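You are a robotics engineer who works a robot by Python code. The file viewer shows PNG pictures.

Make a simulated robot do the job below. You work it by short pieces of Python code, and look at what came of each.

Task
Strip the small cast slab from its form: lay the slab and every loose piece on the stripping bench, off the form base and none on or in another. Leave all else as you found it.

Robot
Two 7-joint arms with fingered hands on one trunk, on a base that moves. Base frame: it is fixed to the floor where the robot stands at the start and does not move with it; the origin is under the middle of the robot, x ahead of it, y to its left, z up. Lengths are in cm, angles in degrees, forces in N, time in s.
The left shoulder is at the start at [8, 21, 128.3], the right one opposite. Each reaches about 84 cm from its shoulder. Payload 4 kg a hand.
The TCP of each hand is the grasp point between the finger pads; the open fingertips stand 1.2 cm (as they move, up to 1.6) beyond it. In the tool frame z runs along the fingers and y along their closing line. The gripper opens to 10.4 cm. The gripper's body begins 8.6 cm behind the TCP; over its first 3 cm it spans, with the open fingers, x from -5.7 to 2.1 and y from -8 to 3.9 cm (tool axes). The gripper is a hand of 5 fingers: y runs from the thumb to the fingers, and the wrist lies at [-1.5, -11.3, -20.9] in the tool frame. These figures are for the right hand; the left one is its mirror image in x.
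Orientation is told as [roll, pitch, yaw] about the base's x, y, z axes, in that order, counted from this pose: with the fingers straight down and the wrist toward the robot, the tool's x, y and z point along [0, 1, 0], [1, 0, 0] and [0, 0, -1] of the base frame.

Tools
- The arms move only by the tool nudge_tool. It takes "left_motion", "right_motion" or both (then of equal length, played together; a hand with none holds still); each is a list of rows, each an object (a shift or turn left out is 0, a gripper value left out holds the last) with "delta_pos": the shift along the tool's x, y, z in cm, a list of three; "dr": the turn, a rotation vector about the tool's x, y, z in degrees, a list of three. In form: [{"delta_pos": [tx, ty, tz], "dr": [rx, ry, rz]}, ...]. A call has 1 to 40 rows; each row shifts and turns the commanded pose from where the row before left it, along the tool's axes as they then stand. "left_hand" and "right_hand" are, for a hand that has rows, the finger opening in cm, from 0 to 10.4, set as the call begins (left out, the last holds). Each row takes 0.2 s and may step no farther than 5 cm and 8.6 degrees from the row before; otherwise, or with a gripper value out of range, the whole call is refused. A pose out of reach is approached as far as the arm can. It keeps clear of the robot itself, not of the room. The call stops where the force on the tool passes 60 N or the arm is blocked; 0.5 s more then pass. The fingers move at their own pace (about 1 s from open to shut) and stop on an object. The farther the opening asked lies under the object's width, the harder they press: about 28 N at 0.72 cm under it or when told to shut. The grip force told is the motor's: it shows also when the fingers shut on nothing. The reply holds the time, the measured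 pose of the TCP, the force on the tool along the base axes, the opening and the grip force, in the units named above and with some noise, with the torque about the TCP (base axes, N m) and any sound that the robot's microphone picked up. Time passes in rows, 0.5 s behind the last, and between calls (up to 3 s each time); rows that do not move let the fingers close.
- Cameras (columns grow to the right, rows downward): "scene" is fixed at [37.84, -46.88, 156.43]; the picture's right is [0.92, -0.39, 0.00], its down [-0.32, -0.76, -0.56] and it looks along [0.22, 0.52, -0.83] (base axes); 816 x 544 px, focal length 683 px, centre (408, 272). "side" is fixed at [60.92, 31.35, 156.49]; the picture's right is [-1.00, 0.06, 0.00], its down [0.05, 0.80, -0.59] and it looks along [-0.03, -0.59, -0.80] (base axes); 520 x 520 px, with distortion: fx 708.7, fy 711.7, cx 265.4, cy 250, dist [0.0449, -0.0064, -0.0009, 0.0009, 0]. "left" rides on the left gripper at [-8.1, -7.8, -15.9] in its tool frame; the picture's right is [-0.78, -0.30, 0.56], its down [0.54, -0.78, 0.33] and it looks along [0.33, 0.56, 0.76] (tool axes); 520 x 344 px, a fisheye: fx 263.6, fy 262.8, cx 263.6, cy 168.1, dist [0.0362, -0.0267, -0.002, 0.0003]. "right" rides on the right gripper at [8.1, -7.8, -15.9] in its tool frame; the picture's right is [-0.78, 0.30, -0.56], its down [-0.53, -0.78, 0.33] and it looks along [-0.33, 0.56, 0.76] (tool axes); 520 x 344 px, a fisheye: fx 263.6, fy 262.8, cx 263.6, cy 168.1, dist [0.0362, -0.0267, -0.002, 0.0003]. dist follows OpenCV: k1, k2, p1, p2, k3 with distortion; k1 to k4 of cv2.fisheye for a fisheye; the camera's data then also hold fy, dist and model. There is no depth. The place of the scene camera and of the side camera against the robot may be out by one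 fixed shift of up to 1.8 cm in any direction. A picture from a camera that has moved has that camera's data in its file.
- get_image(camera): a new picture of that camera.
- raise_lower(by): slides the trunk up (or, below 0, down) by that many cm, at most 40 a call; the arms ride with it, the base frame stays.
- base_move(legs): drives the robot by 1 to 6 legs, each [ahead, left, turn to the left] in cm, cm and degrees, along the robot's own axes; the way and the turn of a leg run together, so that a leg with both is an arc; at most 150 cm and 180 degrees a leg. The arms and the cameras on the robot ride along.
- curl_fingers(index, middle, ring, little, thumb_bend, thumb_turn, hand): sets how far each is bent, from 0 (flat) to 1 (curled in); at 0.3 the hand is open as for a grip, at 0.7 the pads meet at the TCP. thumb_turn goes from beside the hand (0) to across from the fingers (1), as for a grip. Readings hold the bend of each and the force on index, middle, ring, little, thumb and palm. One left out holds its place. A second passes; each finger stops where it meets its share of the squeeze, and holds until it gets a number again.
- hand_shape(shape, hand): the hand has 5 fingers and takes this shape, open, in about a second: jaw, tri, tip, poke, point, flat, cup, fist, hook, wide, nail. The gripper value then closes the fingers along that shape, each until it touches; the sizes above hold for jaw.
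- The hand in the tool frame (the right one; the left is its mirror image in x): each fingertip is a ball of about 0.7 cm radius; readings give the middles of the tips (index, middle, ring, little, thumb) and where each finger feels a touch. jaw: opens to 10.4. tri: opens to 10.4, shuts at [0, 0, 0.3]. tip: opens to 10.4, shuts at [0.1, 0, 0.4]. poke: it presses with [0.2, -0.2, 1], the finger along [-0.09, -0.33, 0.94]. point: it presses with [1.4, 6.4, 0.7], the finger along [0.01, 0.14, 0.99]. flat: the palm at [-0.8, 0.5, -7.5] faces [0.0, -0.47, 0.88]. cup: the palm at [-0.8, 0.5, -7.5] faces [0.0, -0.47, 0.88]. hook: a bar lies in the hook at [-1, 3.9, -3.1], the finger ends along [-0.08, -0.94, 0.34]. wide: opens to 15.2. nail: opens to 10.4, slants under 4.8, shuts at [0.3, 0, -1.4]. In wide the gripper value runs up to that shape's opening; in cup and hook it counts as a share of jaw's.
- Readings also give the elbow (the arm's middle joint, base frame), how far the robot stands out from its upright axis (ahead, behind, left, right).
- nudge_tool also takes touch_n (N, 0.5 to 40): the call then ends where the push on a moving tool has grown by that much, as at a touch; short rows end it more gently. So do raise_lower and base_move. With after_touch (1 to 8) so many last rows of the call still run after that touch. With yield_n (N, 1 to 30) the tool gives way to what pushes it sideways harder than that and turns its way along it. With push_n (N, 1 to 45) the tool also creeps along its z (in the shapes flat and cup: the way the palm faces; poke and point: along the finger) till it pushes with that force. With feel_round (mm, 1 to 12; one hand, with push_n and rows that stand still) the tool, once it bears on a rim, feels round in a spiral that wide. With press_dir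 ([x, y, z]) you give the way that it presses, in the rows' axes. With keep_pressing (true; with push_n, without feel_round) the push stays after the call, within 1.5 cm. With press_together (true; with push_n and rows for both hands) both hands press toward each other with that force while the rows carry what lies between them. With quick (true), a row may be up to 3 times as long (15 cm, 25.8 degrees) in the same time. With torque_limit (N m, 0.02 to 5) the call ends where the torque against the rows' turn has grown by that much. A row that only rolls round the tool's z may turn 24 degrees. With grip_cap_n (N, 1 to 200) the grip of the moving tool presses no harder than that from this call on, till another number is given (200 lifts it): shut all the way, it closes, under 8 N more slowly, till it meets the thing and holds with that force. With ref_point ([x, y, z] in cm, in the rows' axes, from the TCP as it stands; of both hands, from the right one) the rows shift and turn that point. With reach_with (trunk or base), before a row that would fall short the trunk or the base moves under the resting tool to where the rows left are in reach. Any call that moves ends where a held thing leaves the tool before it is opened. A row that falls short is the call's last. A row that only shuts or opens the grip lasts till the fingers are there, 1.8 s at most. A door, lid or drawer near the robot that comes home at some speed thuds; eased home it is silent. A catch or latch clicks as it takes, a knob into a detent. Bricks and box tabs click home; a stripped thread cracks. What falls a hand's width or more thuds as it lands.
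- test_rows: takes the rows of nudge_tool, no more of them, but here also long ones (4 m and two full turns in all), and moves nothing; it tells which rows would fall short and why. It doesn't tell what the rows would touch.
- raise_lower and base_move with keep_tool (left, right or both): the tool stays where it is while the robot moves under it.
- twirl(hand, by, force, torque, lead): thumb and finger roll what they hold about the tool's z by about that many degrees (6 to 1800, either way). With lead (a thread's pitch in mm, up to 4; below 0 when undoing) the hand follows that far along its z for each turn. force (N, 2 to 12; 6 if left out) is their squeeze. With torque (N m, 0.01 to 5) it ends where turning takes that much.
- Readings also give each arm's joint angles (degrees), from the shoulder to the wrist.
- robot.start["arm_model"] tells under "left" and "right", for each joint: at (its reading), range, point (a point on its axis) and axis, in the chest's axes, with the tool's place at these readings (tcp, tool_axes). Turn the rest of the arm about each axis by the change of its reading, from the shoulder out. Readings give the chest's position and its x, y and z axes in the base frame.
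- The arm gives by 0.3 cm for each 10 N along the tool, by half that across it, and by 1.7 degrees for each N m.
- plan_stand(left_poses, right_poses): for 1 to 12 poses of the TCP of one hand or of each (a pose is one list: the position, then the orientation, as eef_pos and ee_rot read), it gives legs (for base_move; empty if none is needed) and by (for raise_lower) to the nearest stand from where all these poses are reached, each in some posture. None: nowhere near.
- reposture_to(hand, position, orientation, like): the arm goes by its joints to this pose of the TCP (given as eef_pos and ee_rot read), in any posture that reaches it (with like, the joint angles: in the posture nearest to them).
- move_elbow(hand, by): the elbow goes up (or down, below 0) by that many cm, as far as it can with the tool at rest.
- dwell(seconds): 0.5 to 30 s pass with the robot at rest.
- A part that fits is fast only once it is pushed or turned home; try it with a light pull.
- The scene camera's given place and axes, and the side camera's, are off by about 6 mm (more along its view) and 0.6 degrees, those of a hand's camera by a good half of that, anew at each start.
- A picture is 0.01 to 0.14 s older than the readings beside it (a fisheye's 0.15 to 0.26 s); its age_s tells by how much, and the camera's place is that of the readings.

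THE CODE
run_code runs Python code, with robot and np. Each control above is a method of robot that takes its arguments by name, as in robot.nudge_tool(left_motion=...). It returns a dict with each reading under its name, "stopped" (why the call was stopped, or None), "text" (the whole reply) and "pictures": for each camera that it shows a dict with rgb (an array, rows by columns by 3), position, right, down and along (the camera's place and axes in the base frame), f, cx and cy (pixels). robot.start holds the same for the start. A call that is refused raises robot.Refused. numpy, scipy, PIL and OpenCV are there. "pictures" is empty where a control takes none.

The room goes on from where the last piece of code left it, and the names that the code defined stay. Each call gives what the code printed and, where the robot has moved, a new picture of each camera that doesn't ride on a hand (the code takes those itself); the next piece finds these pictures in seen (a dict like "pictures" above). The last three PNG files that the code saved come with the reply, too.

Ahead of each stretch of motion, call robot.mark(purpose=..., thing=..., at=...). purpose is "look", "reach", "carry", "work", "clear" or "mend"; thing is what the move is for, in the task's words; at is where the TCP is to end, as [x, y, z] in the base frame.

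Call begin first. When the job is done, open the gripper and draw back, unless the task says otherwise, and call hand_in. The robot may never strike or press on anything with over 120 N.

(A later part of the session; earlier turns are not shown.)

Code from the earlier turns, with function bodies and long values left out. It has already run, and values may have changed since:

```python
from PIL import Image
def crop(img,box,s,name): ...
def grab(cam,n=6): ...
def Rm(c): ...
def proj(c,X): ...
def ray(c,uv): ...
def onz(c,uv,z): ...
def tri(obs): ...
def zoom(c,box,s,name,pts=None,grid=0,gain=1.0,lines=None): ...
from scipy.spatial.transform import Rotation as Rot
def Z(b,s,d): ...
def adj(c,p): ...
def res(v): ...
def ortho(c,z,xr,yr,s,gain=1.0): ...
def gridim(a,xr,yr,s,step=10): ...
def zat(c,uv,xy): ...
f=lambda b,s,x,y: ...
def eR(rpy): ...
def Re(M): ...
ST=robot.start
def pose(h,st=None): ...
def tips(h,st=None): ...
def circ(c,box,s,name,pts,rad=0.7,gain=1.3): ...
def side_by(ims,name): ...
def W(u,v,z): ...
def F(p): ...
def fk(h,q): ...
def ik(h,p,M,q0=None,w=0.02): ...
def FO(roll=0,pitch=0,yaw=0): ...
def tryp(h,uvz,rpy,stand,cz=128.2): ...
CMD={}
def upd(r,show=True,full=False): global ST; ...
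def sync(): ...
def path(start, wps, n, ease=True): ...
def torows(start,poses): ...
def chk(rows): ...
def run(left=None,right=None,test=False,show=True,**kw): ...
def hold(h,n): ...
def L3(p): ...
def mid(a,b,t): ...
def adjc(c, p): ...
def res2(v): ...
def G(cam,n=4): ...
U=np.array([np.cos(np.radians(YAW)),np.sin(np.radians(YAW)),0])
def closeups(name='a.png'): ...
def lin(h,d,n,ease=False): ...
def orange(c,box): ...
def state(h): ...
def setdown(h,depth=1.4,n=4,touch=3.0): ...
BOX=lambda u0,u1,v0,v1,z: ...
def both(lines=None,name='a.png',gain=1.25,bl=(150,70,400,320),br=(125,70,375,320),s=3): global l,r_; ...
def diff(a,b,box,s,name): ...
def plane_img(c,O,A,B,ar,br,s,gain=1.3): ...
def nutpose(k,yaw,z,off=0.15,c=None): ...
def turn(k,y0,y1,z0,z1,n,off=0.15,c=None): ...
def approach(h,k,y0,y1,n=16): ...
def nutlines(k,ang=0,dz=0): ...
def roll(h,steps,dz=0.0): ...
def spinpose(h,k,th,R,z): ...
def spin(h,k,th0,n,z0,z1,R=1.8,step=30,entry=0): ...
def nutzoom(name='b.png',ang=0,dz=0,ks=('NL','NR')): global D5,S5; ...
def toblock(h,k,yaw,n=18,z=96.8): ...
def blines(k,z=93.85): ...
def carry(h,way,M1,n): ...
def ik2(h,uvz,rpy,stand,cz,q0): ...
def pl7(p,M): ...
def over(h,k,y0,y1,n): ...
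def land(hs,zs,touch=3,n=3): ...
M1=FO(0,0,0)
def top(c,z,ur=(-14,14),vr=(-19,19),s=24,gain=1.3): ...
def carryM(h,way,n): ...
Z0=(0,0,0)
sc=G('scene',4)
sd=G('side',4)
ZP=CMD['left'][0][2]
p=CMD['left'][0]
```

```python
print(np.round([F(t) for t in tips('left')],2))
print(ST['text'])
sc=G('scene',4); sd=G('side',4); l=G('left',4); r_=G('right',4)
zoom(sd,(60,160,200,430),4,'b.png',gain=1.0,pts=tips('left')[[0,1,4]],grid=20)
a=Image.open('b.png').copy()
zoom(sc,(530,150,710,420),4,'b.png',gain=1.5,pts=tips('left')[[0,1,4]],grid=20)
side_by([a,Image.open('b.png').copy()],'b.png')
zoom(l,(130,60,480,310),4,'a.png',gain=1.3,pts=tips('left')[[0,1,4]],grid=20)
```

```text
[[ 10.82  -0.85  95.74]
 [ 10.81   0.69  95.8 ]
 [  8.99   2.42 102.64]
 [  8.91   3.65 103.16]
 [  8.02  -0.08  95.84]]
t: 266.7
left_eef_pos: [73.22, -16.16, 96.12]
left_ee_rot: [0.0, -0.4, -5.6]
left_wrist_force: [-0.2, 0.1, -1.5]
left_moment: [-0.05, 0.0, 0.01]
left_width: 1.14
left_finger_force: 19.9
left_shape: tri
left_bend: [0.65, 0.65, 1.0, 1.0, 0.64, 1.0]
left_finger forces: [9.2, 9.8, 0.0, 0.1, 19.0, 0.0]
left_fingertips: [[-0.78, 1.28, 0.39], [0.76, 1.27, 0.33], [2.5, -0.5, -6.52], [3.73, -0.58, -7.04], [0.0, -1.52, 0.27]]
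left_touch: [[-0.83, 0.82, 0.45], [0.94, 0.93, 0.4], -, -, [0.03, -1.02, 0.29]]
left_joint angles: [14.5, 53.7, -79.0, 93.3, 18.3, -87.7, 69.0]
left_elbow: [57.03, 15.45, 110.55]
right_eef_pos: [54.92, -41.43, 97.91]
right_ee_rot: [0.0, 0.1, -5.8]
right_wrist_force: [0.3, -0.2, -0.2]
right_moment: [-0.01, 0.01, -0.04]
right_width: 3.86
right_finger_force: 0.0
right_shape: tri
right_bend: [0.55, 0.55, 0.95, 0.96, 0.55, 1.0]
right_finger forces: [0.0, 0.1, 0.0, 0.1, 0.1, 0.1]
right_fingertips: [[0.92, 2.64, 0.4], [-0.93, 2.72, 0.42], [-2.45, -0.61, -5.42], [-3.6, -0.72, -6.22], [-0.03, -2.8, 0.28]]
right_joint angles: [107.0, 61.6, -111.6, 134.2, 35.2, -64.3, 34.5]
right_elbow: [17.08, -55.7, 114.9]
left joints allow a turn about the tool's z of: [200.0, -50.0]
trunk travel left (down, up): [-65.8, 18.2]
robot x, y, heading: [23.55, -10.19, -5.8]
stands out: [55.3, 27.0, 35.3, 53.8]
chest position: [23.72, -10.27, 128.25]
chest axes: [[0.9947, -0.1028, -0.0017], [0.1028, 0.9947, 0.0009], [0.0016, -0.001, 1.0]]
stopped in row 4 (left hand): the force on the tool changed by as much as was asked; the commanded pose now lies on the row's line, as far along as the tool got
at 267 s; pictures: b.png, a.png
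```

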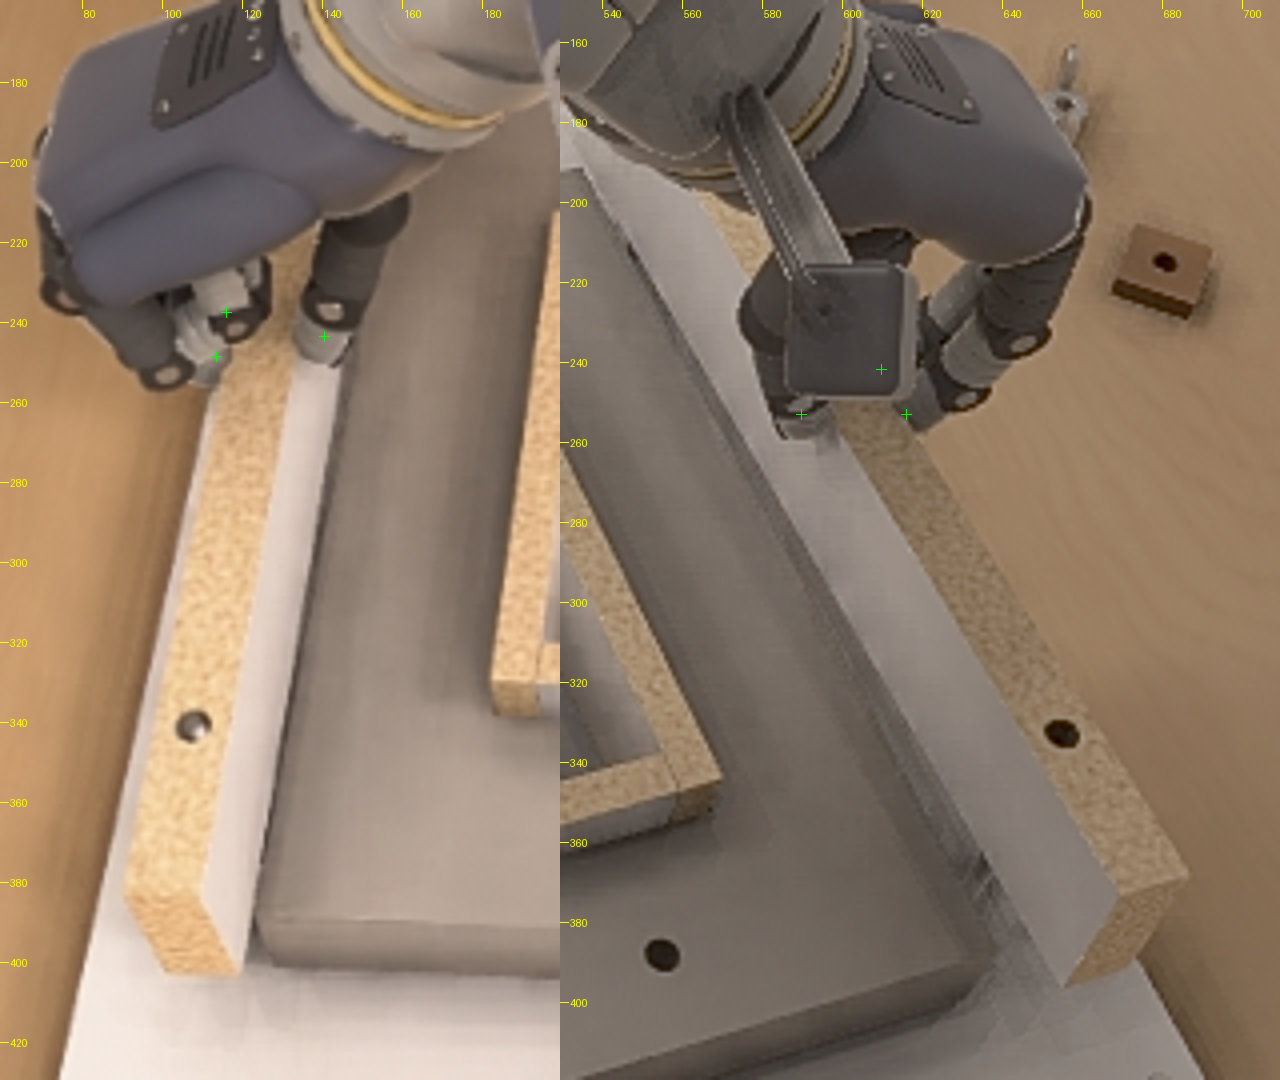

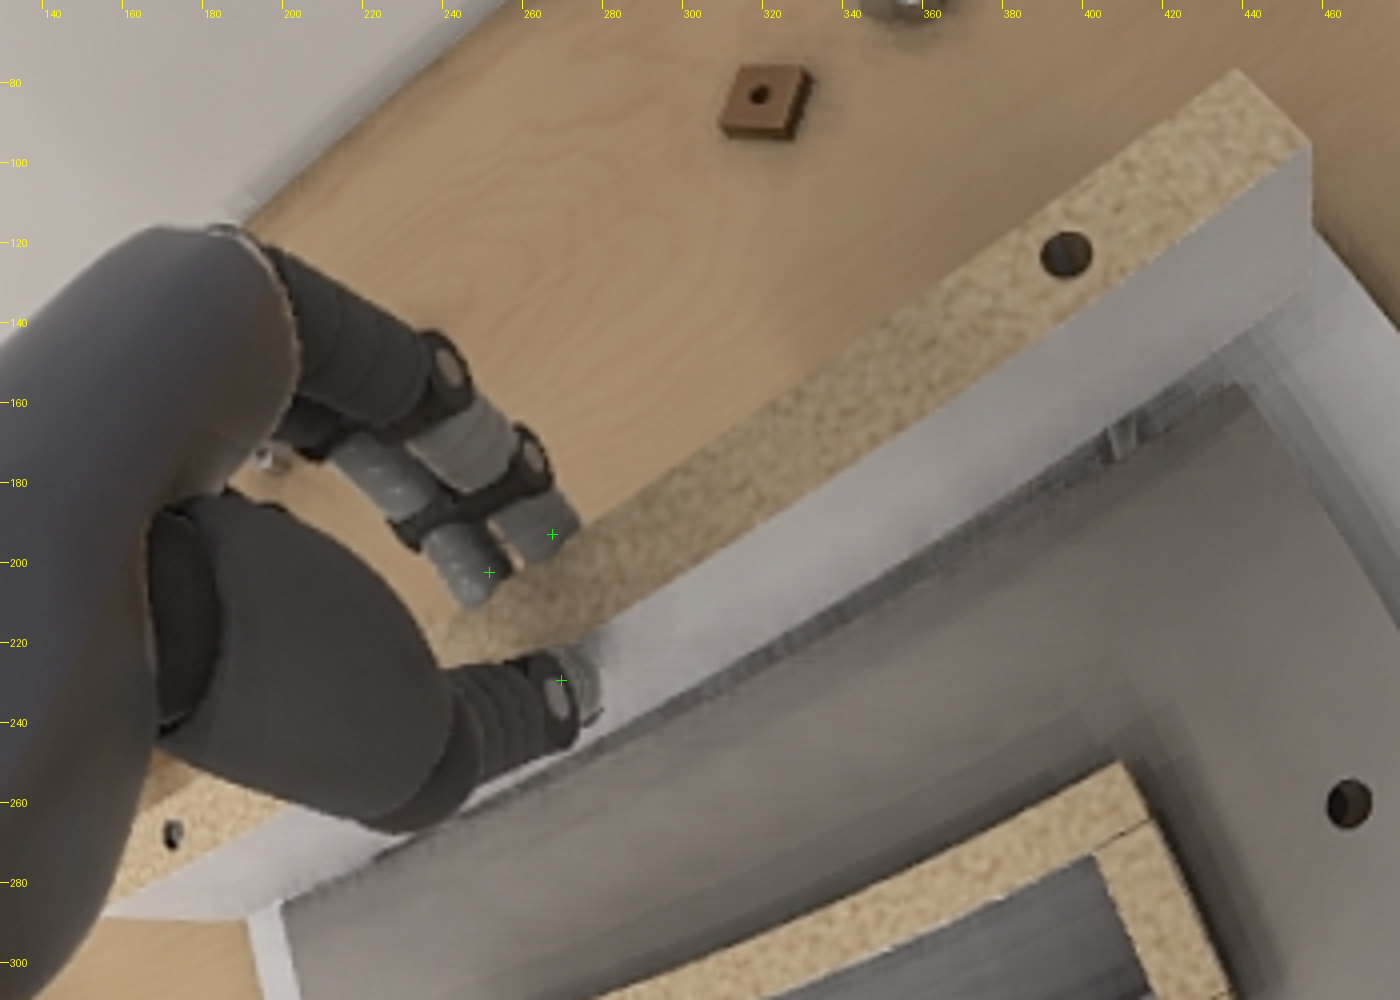

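```python
for name,obs in (('holeR',[(l,(396,123)),(sc,(654.8,332.8))]),('holeL',[(sd,(107.7,341)),(l,(172.5,268))]),
                 ('cornerR far',[(l,(438,76.5)),(sc,(686,367.5))]),('cornerR near',[(l,(457,96)),(sc,(668.5,373))]),('cornerL near',[(l,(155,288)),(sd,(109,384))])):
    X,e=tri(obs); print(name,F(X),e)
def onu(c,uv,u):
    d=ray(c,uv); p=c['position']; return p+d*((W(u,0,0)-p)@U)/(d@U)
print(F(onu(l,(396,123),9.5)),F(onu(sd,(107.7,341),9.5)),F(onu(l,(172.5,268),9.5)))
```

```text
holeR [  9.41 -11.37  96.9 ] [array([-0.4, -0.6]), array([-0.4,  0.2])]
holeL [ 9.37 11.75 95.55] [array([0.9, 0.3]), array([-0.3, -0.9])]
cornerR far [ 10.35 -15.7   97.13] [array([-0.3, -0.3]), array([-0.2,  0.2])]
cornerR near [  8.45 -15.72  97.1 ] [array([-0.4, -0.7]), array([-0.5,  0.2])]
cornerL near [ 8.5  16.05 95.03] [array([-0.4, -1.2]), array([1.5, 0.4])]
[  9.5  -11.42  96.64] [ 9.5  11.67 95.45] [ 9.5  12.31 95.07]
at 267 s; pictures: none, as the robot has not moved
```

```python
zoom(l,(220,160,330,250),11,'a.png',gain=1.4,pts=tips('left')[[0,1,4]],grid=10,
     lines=[(W(8.5,-4,96.15+.22),W(8.5,3,96.15-.17)),(W(10.4,-4,96.15+.22),W(10.4,3,96.15-.17))])
for uv,u in (((290,211),8.5),((270,220.5),8.5),((280,187.5),10.4),((240,221),10.4)): print(uv,F(onu(l,uv,u)))
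```

```text
(290, 211) [ 8.5  -2.11 95.9 ]
(270, 220.5) [ 8.5  -0.51 96.19]
(280, 187.5) [10.4  -2.18 96.21]
(240, 221) [10.4   2.81 94.94]
at 267 s; pictures: a.png
```

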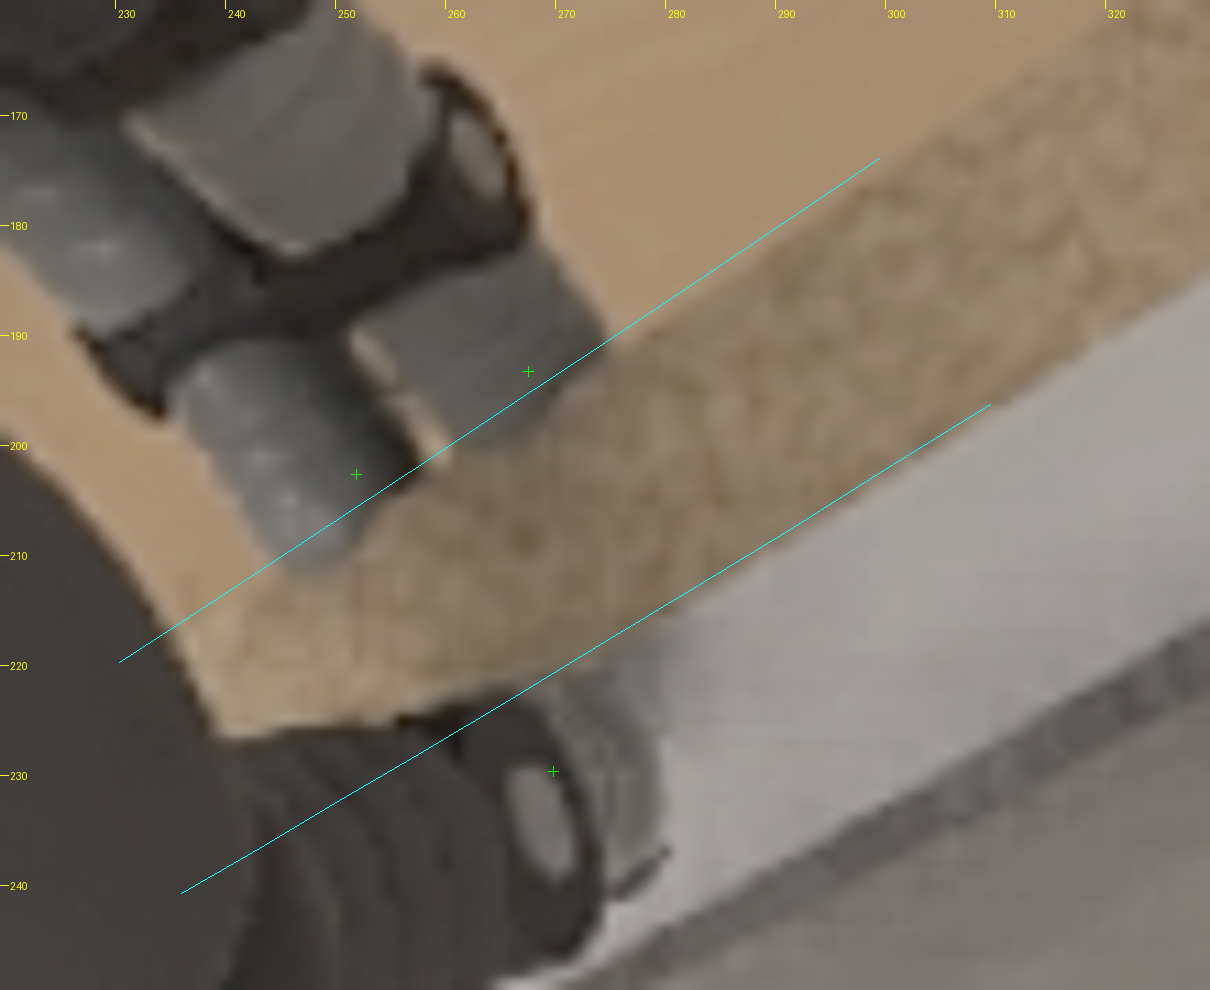

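```python
sync()
robot.mark(purpose='mend',thing='far long wall of the form',at=L3(W(9.55,-.15,92.0)))
Mr=Rot.from_rotvec(np.radians(3.0)*U).as_matrix()@M1
ps=[(W(9.55,-.15,95.9),Mr)]
ps+=path(ps[0],[(W(9.55,-.15,92.0),Mr)],9,ease=True)
r=run(left=ps,touch_n=8)
l=G('left',3); sd=G('side',3); sc=G('scene',3)
zoom(l,(130,60,480,310),3,'a.png',gain=1.3,pts=tips('left')[[0,1,4]],grid=20,lines=BOX(8.5,10.4,-15.85,15.85,91.9))
zoom(sd,(60,160,200,430),3,'b.png',lines=BOX(8.5,10.4,-15.85,15.85,91.9))
```

```text
t 269.3 stopped: None
  left uvz [ 9.6  -0.07 91.99] rpy [2.8 0.  0.1] F [-1.1, 1.4, 1.3] M [-0.02, 0.02, 0.0] w 1.15 grip 19.9 ff [8.9, 10.3, 0.0, 0.1, 19.8, 0.0] q [ 13  52 -83  88  15 -84  70] elb [-11.  29. 109.]
  right uvz [ -6.17 -27.02  97.92] rpy [ 0.   0.1 -0.1] F [1.1, 0.3, 0.5] M [0.0, 0.01, -0.02] w 3.86 grip 0.0 ff [0.0, 0.1, 0.1, 0.0, 0.0, 0.0] q [ 107   62 -111  134   35  -64   34] elb [-42. -45. 115.]
  >> left joints allow a turn about the tool's z of: [170.0, -120.0]
at 269 s; pictures: scene, side, a.png, b.png
```

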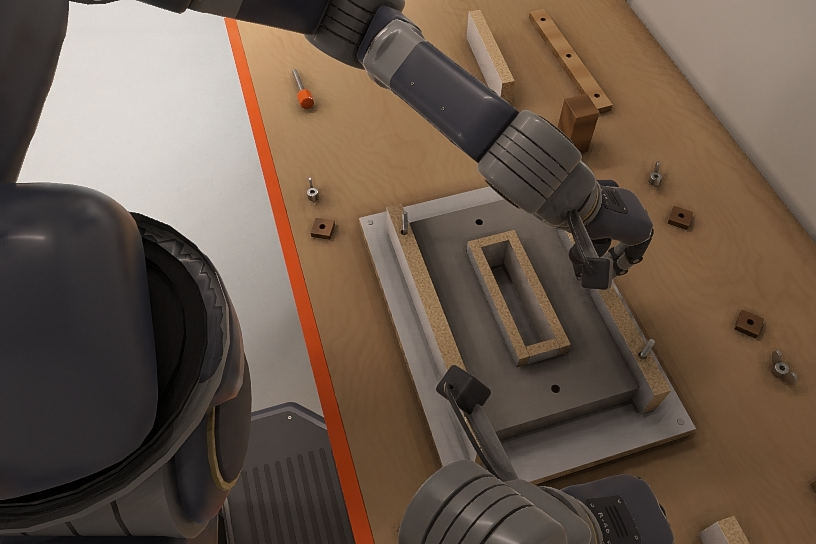

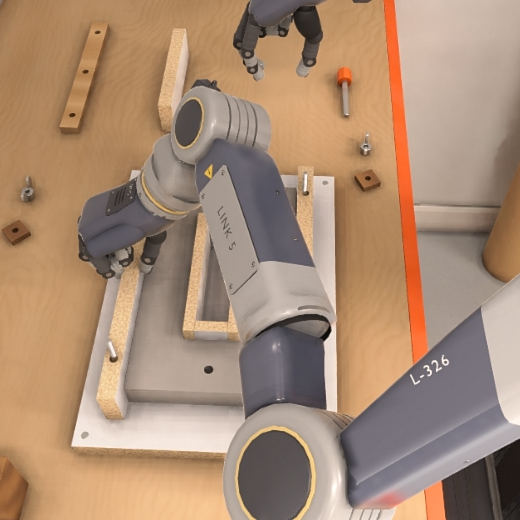

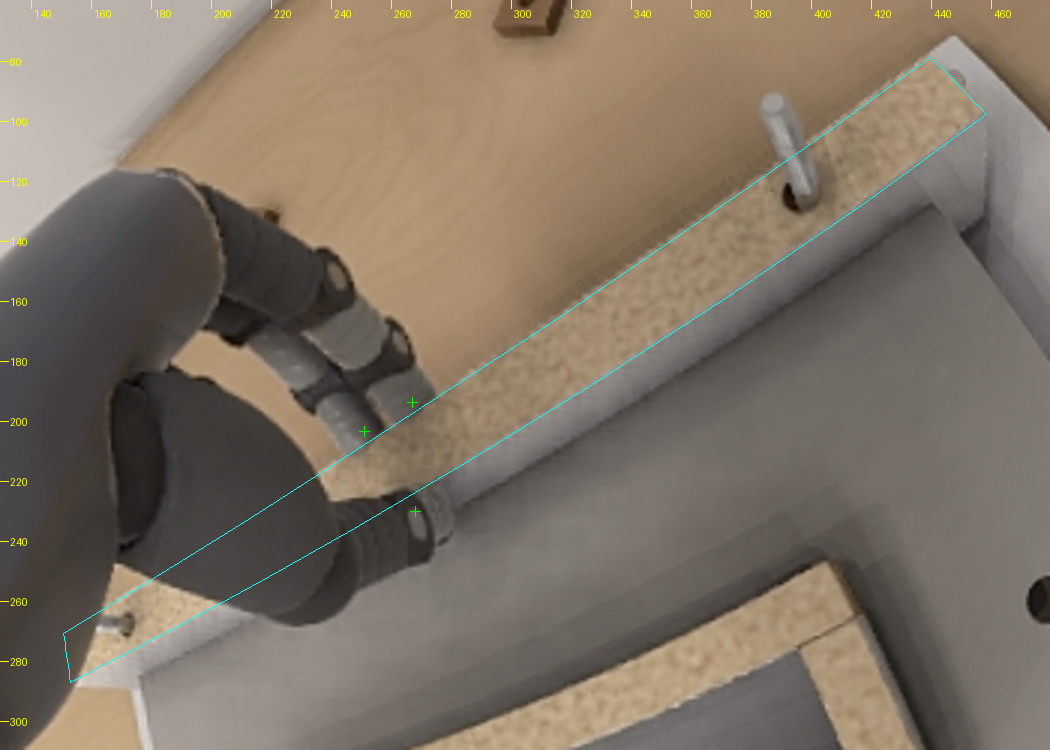

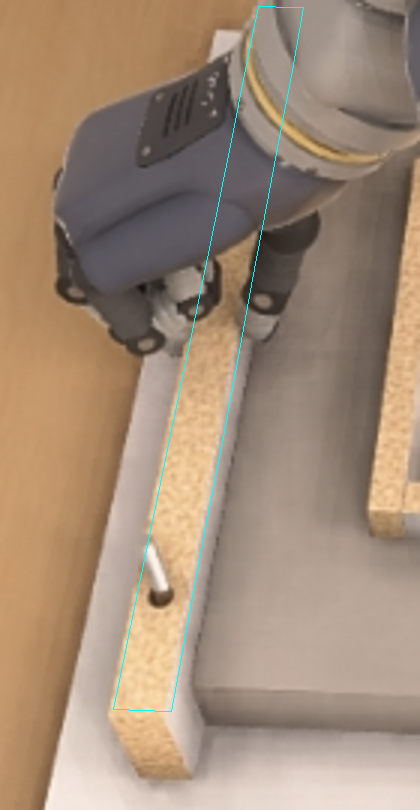

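```python
sync()
pl=hold('left',2)+carryM('left',[(9.55,3,93.6,(1.5,0,0)),(9.55,11.5,93.8,Z0),(9.55,14,92.6,Z0),(9.55,14,91.35,Z0)],11)
pr=hold('right',2)+carryM('right',[(3,-21,97.6,Z0),(8.6,-15.2,95.4,Z0),(9.55,-14,93.2,Z0),(9.55,-14,91.35,Z0)],11)
run(left=pl,right=pr,test=True)
```

```text
{'left_motion': (np.float64(1.91), np.float64(0.54)), 'right_motion': (np.float64(2.9), np.float64(0.04))}
every row is in reach
left fingertips at the last pose, as now bent (base frame): [[75.8, -3.2, 90.9], [76.0, -1.6, 90.9], [74.4, 0.2, 97.8], [74.4, 1.4, 98.3], [73.1, -2.1, 91.0]]
right fingertips at the last pose, as now bent (base frame): [[74.7, -29.4, 90.9], [74.6, -31.2, 90.9], [71.1, -32.4, 96.8], [70.8, -33.5, 97.5], [69.2, -29.7, 91.0]]
at 269 s; pictures: scene, side
```

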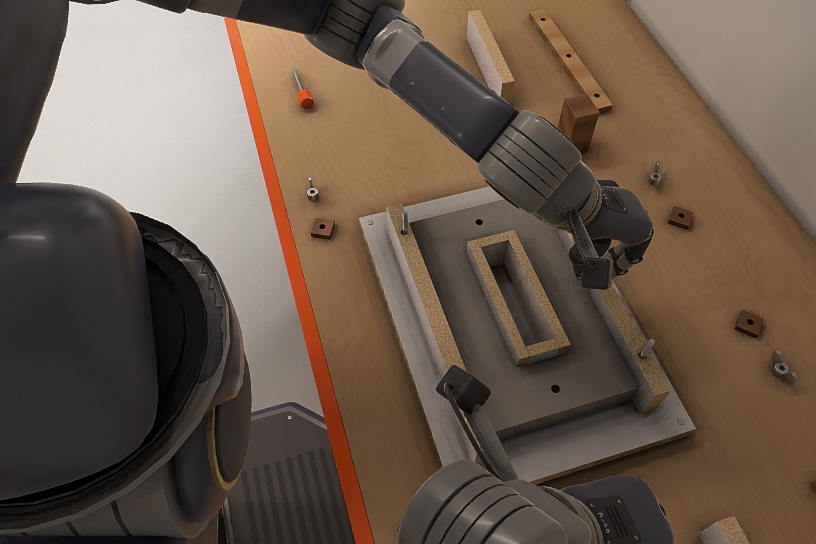

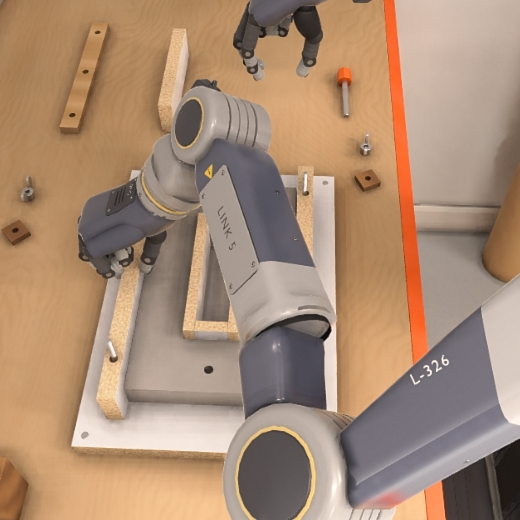

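```python
robot.mark(purpose='mend',thing='far long wall of the form, by both ends',at=L3(W(9.55,14,91.35)))
r=run(left=pl,right=pr,left_hand=3.9)
print(np.round([F(t) for t in tips('left')[[0,1,4]]],2));print(np.round([F(t) for t in tips('right')[[0,1,4]]],2))
both(lines=BOX(8.5,10.4,-15.85,15.85,91.9))
```

```text
t 274.1 stopped: None
  left uvz [ 9.6  13.63 91.4 ] rpy [ 0.1  0.4 -0.1] F [-0.8, -0.2, 0.2] M [0.01, 0.01, 0.0] w 3.86 grip 0.0 ff [0.0, 0.1, 0.1, 0.0, 0.0, 0.1] q [ 48  47 -92 101  18 -74  55] elb [-19.  40. 108.]
  right uvz [  9.73 -13.97  91.51] rpy [ 0.   0.1 -0.1] F [-0.1, 0.1, -0.6] M [-0.01, 0.02, 0.01] w 3.86 grip 0.0 ff [0.0, 0.0, 0.0, 0.0, 0.1, 0.0] q [ 51  49 -94 102  20 -71  54] elb [-20. -39. 109.]
  >> left joints allow a turn about the tool's z of: [200.0, -130.0] | right joints allow a turn about the tool's z of: [70.0, -200.0]
[[12.14 12.74 90.95]
 [12.3  14.49 90.93]
 [ 6.82 13.61 91.13]]
[[ 12.37 -13.06  91.11]
 [ 12.45 -14.91  91.09]
 [  6.93 -14.    91.23]]
at 274 s; pictures: scene, side, a.png
```

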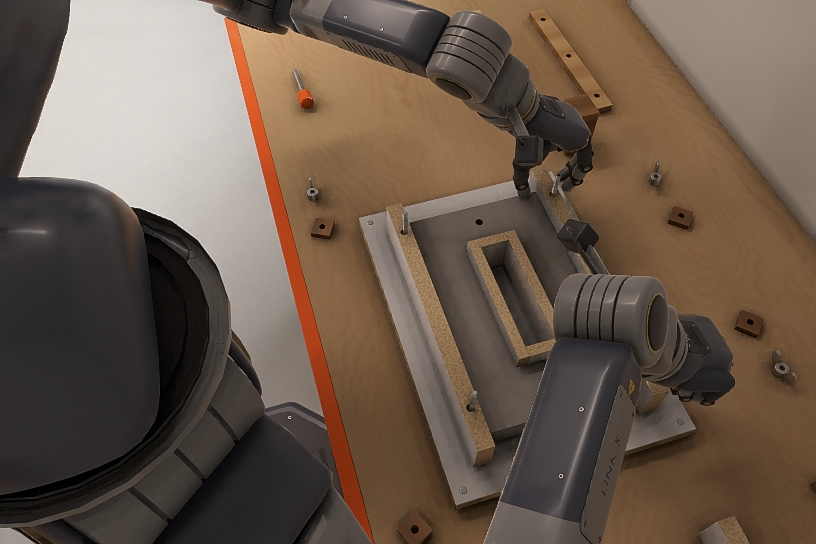

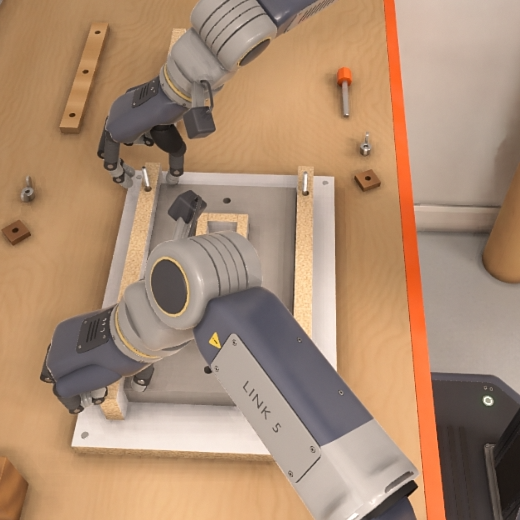

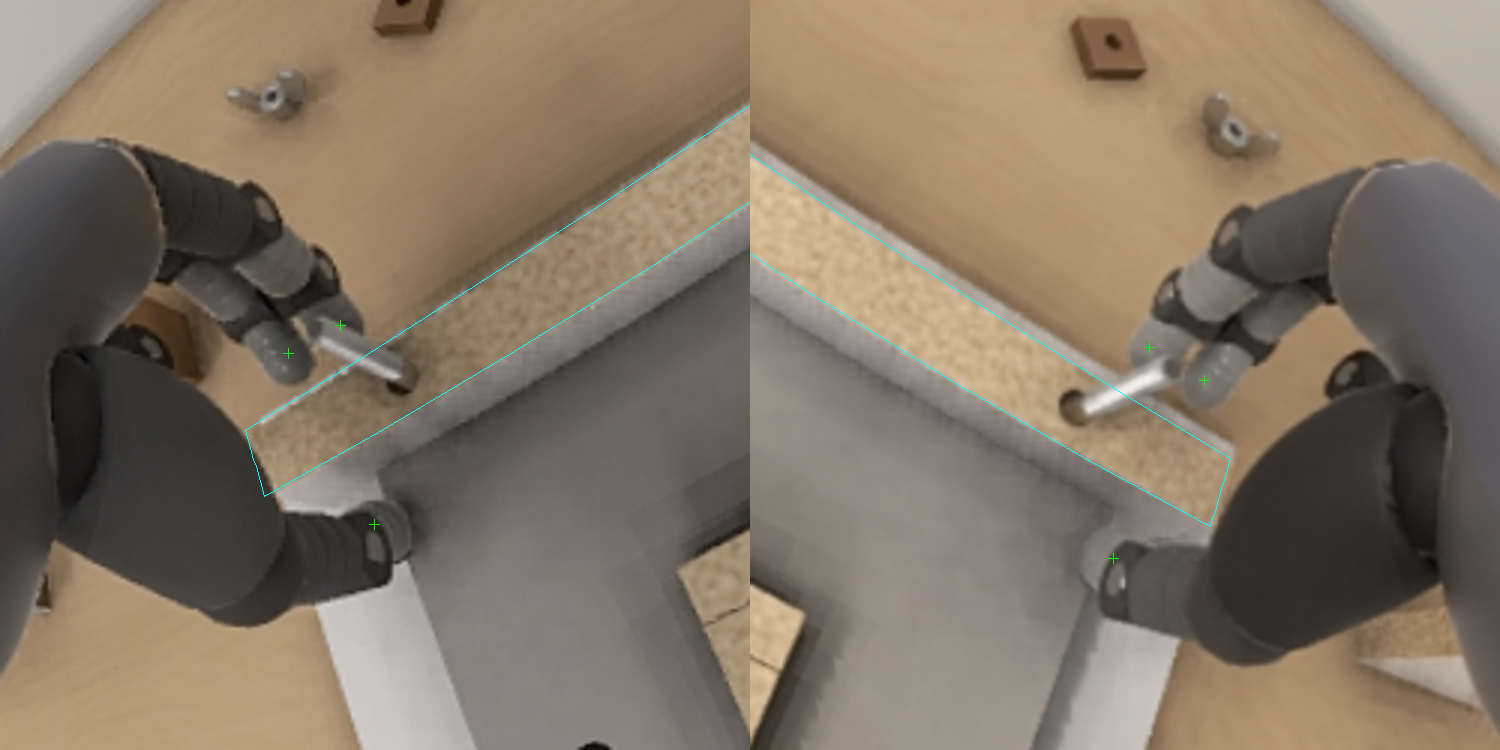

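```python
sync()
r=run(left=carryM('left',[(9.55,13.9,91.3,Z0)],1),right=carryM('right',[(9.56,-13.97,91.3,Z0)],1),left_hand=0,right_hand=0,grip_cap_n=24)
print(np.round([F(t) for t in tips('left')[[0,1,4]]],2));print(np.round([F(t) for t in tips('right')[[0,1,4]]],2))
```

```text
t 274.7 stopped: None
  left uvz [ 9.34 14.02 91.32] rpy [ 0.  0. -0.] F [-1.1, 0.2, 2.3] M [0.01, 0.06, -0.01] w 2.77 grip 0.1 ff [0.1, 0.0, 0.1, 0.1, 2.1, 0.0] q [ 49  47 -93 101  18 -73  54] elb [-19.  40. 108.]
  right uvz [  9.5  -13.98  91.27] rpy [ 0.   0.2 -0. ] F [-2.3, 0.0, 5.7] M [0.01, 0.12, 0.01] w 2.76 grip 0.0 ff [0.1, 0.0, 0.1, 0.0, 5.2, 0.0] q [ 52  49 -95 101  20 -71  54] elb [-20. -39. 109.]
  >> left joints allow a turn about the tool's z of: [200.0, -70.0] | right joints allow a turn about the tool's z of: [70.0, -200.0]
[[11.48 13.15 90.93]
 [11.24 14.87 90.91]
 [ 7.07 13.98 91.01]]
[[ 11.42 -13.07  90.85]
 [ 11.41 -14.9   90.85]
 [  7.09 -13.94  91.  ]]
at 275 s; pictures: scene, side
```

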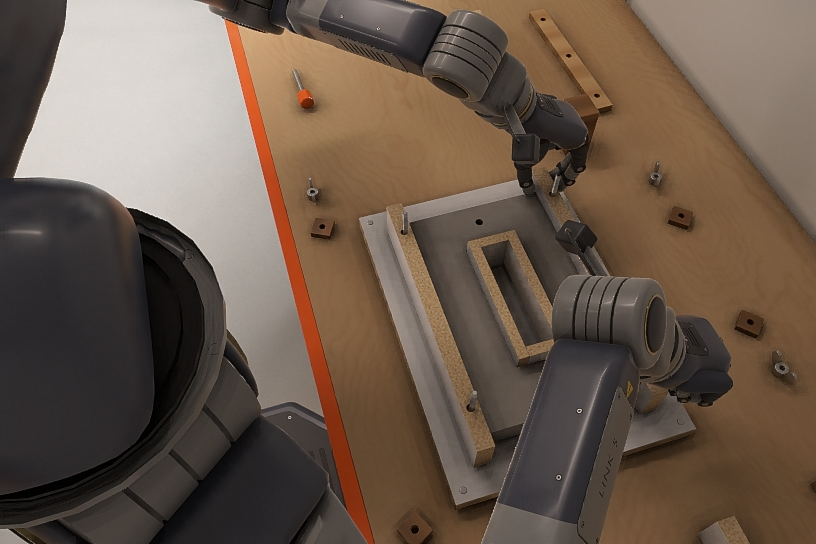

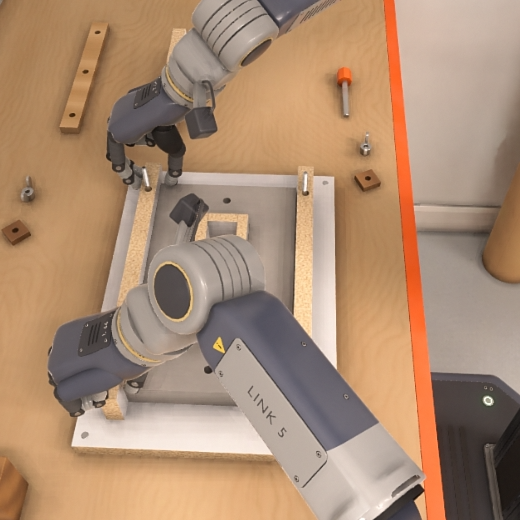

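```python
sync()
pl=carryM('left',[(9.5,14.0,91.47,Z0)],1); pr=carryM('right',[(9.55,-13.98,91.5,Z0)],1)
r=run(left=pl*3,right=pr*3,left_hand=0,right_hand=0,grip_cap_n=24)
print(np.round([F(t) for t in tips('left')[[0,1,4]]],2));print(np.round([F(t) for t in tips('right')[[0,1,4]]],2))
```

```text
t 276.5 stopped: None
  left uvz [ 9.46 14.12 91.21] rpy [ 0.   0.  -0.1] F [-1.3, 0.1, 1.4] M [0.01, 0.03, -0.01] w 1.09 grip 23.7 ff [12.4, 10.6, 0.0, 0.1, 24.5, 0.1] q [ 49  47 -92 101  18 -73  54] elb [-19.  40. 108.]
  right uvz [  9.49 -14.1   91.32] rpy [-0.1 -0.1 -0.2] F [-0.9, -1.0, 0.0] M [0.0, 0.0, -0.05] w 1.01 grip 24.0 ff [13.6, 10.3, 0.0, 0.0, 24.7, 0.1] q [ 52  49 -95 102  20 -71  54] elb [-20. -39. 109.]
  >> left joints allow a turn about the tool's z of: [200.0, -70.0] | right joints allow a turn about the tool's z of: [70.0, -200.0]
[[10.7  13.34 90.69]
 [10.73 15.01 90.91]
 [ 7.98 14.18 90.96]]
[[ 10.74 -13.09  90.88]
 [ 10.82 -15.04  91.02]
 [  8.01 -14.04  90.98]]
at 276 s; pictures: scene, side
```

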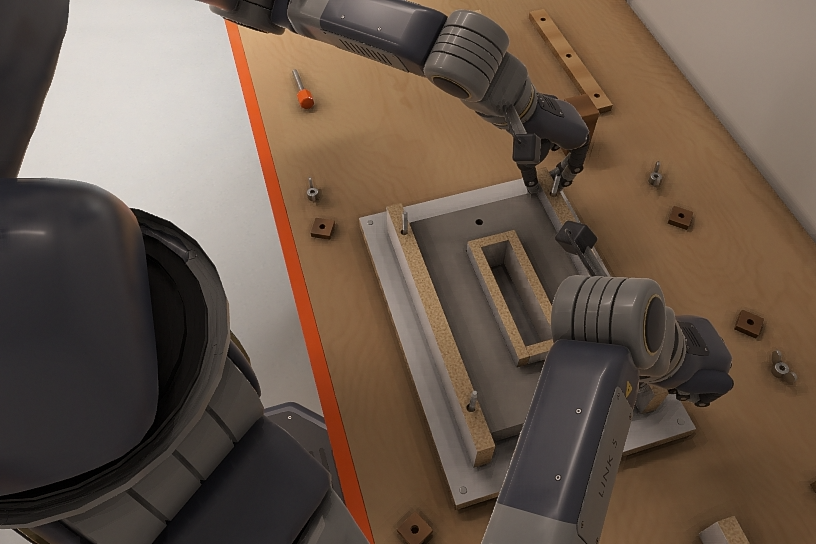

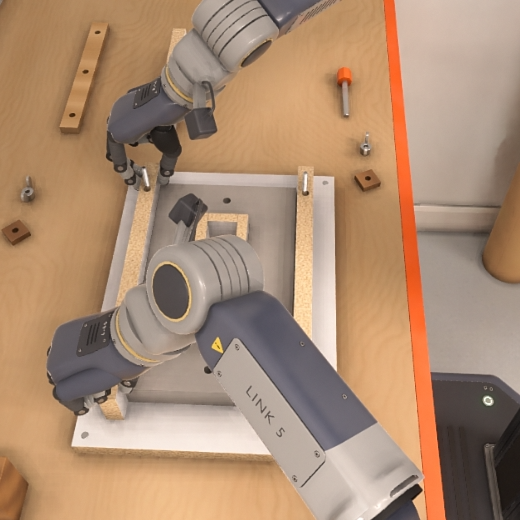

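```python
sync()
ZL,ZR=CMD['left'][0][2],CMD['right'][0][2]
robot.mark(purpose='work',thing='far long wall of the form',at=L3(CMD['left'][0]+[0,0,9.5]))
r=run(left=lin('left',[0,0,9.5],16,ease=True),right=lin('right',[0,0,9.5],16,ease=True),touch_n=12)
both(bl=(0,0,520,344),br=(0,0,520,344),s=1.6)
```

```text
t 278.2 stopped: stopped in row 6 (left hand): the held thing left the tool; the commanded pose is now the measured one
  left uvz [ 9.7  13.97 93.66] rpy [ 0.1  0.  -0. ] F [-0.3, 0.1, 0.7] M [0.05, -0.01, 0.01] w 0.0 grip 16.7 ff [0.0, 0.1, 0.1, 0.0, 0.0, 0.0] q [ 47  49 -90 103  20 -76  54] elb [-19.  40. 109.]
  right uvz [  9.6  -13.81  93.46] rpy [-0.1 -0.2 -0.1] F [-0.2, -0.2, -0.6] M [0.02, 0.02, 0.01] w 1.02 grip 23.5 ff [12.5, 11.8, 0.0, 0.0, 24.5, 0.0] q [ 51  51 -92 104  22 -74  54] elb [-19. -40. 110.]
  >> left joints allow a turn about the tool's z of: [210.0, -60.0] | right joints allow a turn about the tool's z of: [60.0, -200.0] | stopped in row 6 (left hand): the held thing left the tool; the commanded pose is now the measured one
at 278 s; pictures: scene, side, a.png
```

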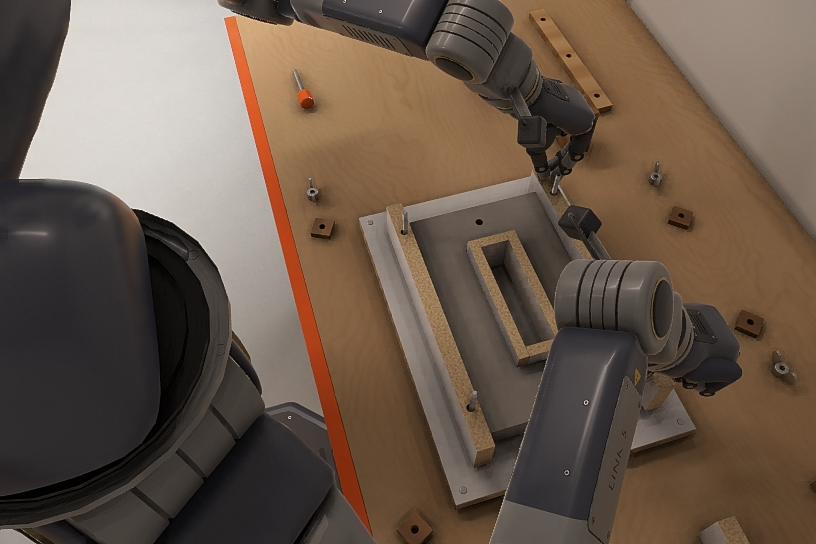

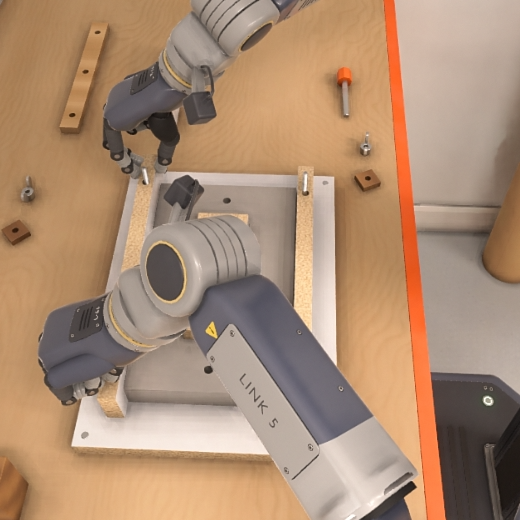

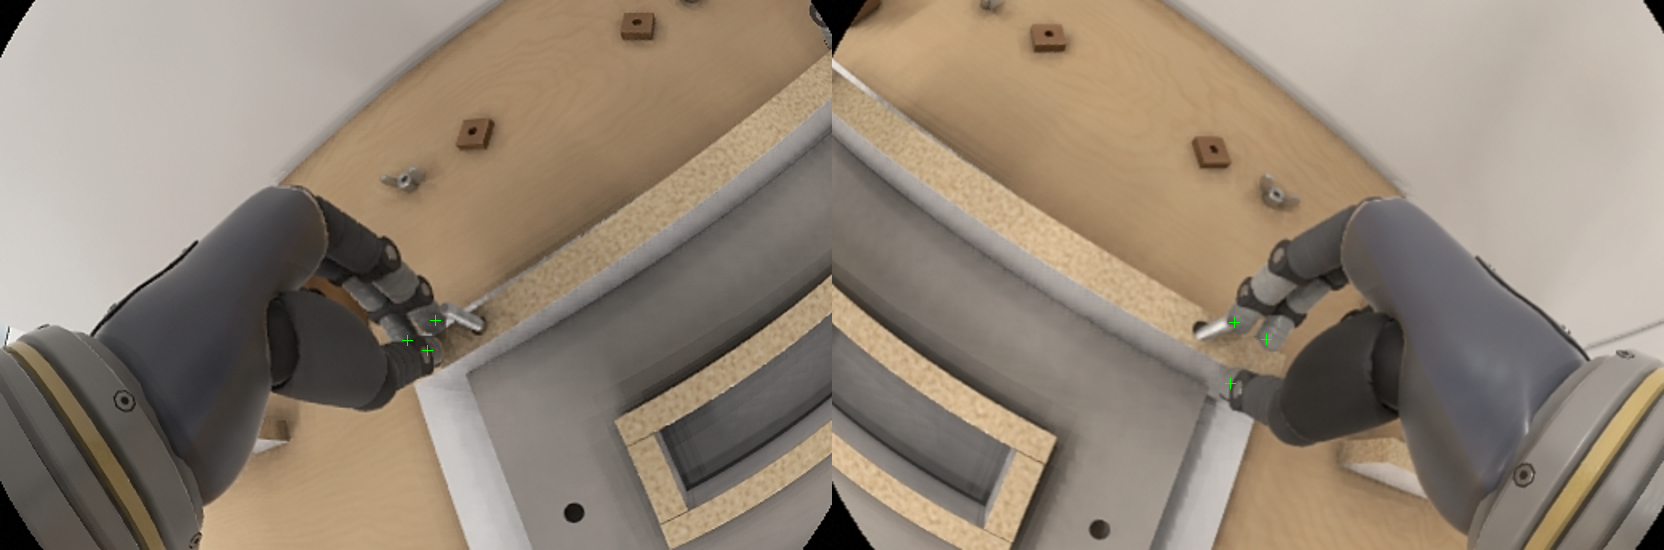

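```python
print('\n'.join(x for x in ST['text'].split('\n') if 'touch' in x or 'tips' in x or 'bend' in x))
print(np.round([F(t) for t in tips('left')[[0,1,4]]],2));print(np.round([F(t) for t in tips('right')[[0,1,4]]],2))
l=G('left',6); r_=G('right',6); sd=G('side',6); sc=G('scene',6)
ln=BOX(8.5,10.4,-15.85,15.85,91.9)
zoom(l,(240,150,380,270),6,'a.png',gain=1.4,pts=tips('left')[[0,1,4]],grid=10,lines=ln); a=Image.open('a.png').copy()
zoom(r_,(170,150,310,270),6,'a.png',gain=1.4,pts=tips('right')[[0,1,4]],grid=10,lines=ln)
side_by([a,Image.open('a.png').copy()],'a.png')
zoom(sd,(90,130,190,230),7,'b.png',grid=10,lines=ln); a=Image.open('b.png').copy()
zoom(sd,(60,340,160,440),7,'b.png',grid=10,lines=ln); side_by([a,Image.open('b.png').copy()],'b.png')
```

```text
left_bend: [0.7, 0.7, 0.95, 0.96, 0.7, 1.0]
left_fingertips: [[-0.86, 0.59, 0.39], [0.91, 0.47, 0.43], [2.48, -0.69, -5.58], [3.6, -0.9, -6.18], [0.0, -0.57, 0.32]]
right_bend: [0.65, 0.66, 1.0, 1.0, 0.65, 1.0]
right_fingertips: [[0.86, 1.31, 0.44], [-0.94, 1.33, 0.3], [-2.48, -0.42, -6.57], [-3.77, -0.58, -7.08], [0.05, -1.48, 0.34]]
right_touch: [[0.84, 0.9, 0.42], [-0.91, 0.92, 0.32], -, -, [0.01, -1.04, 0.29]]
[[10.29 13.11 93.27]
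 [10.17 14.88 93.23]
 [ 9.13 13.97 93.34]]
[[ 10.91 -12.95  93.02]
 [ 10.93 -14.75  93.17]
 [  8.12 -13.75  93.11]]
at 278 s; pictures: a.png, b.png
```

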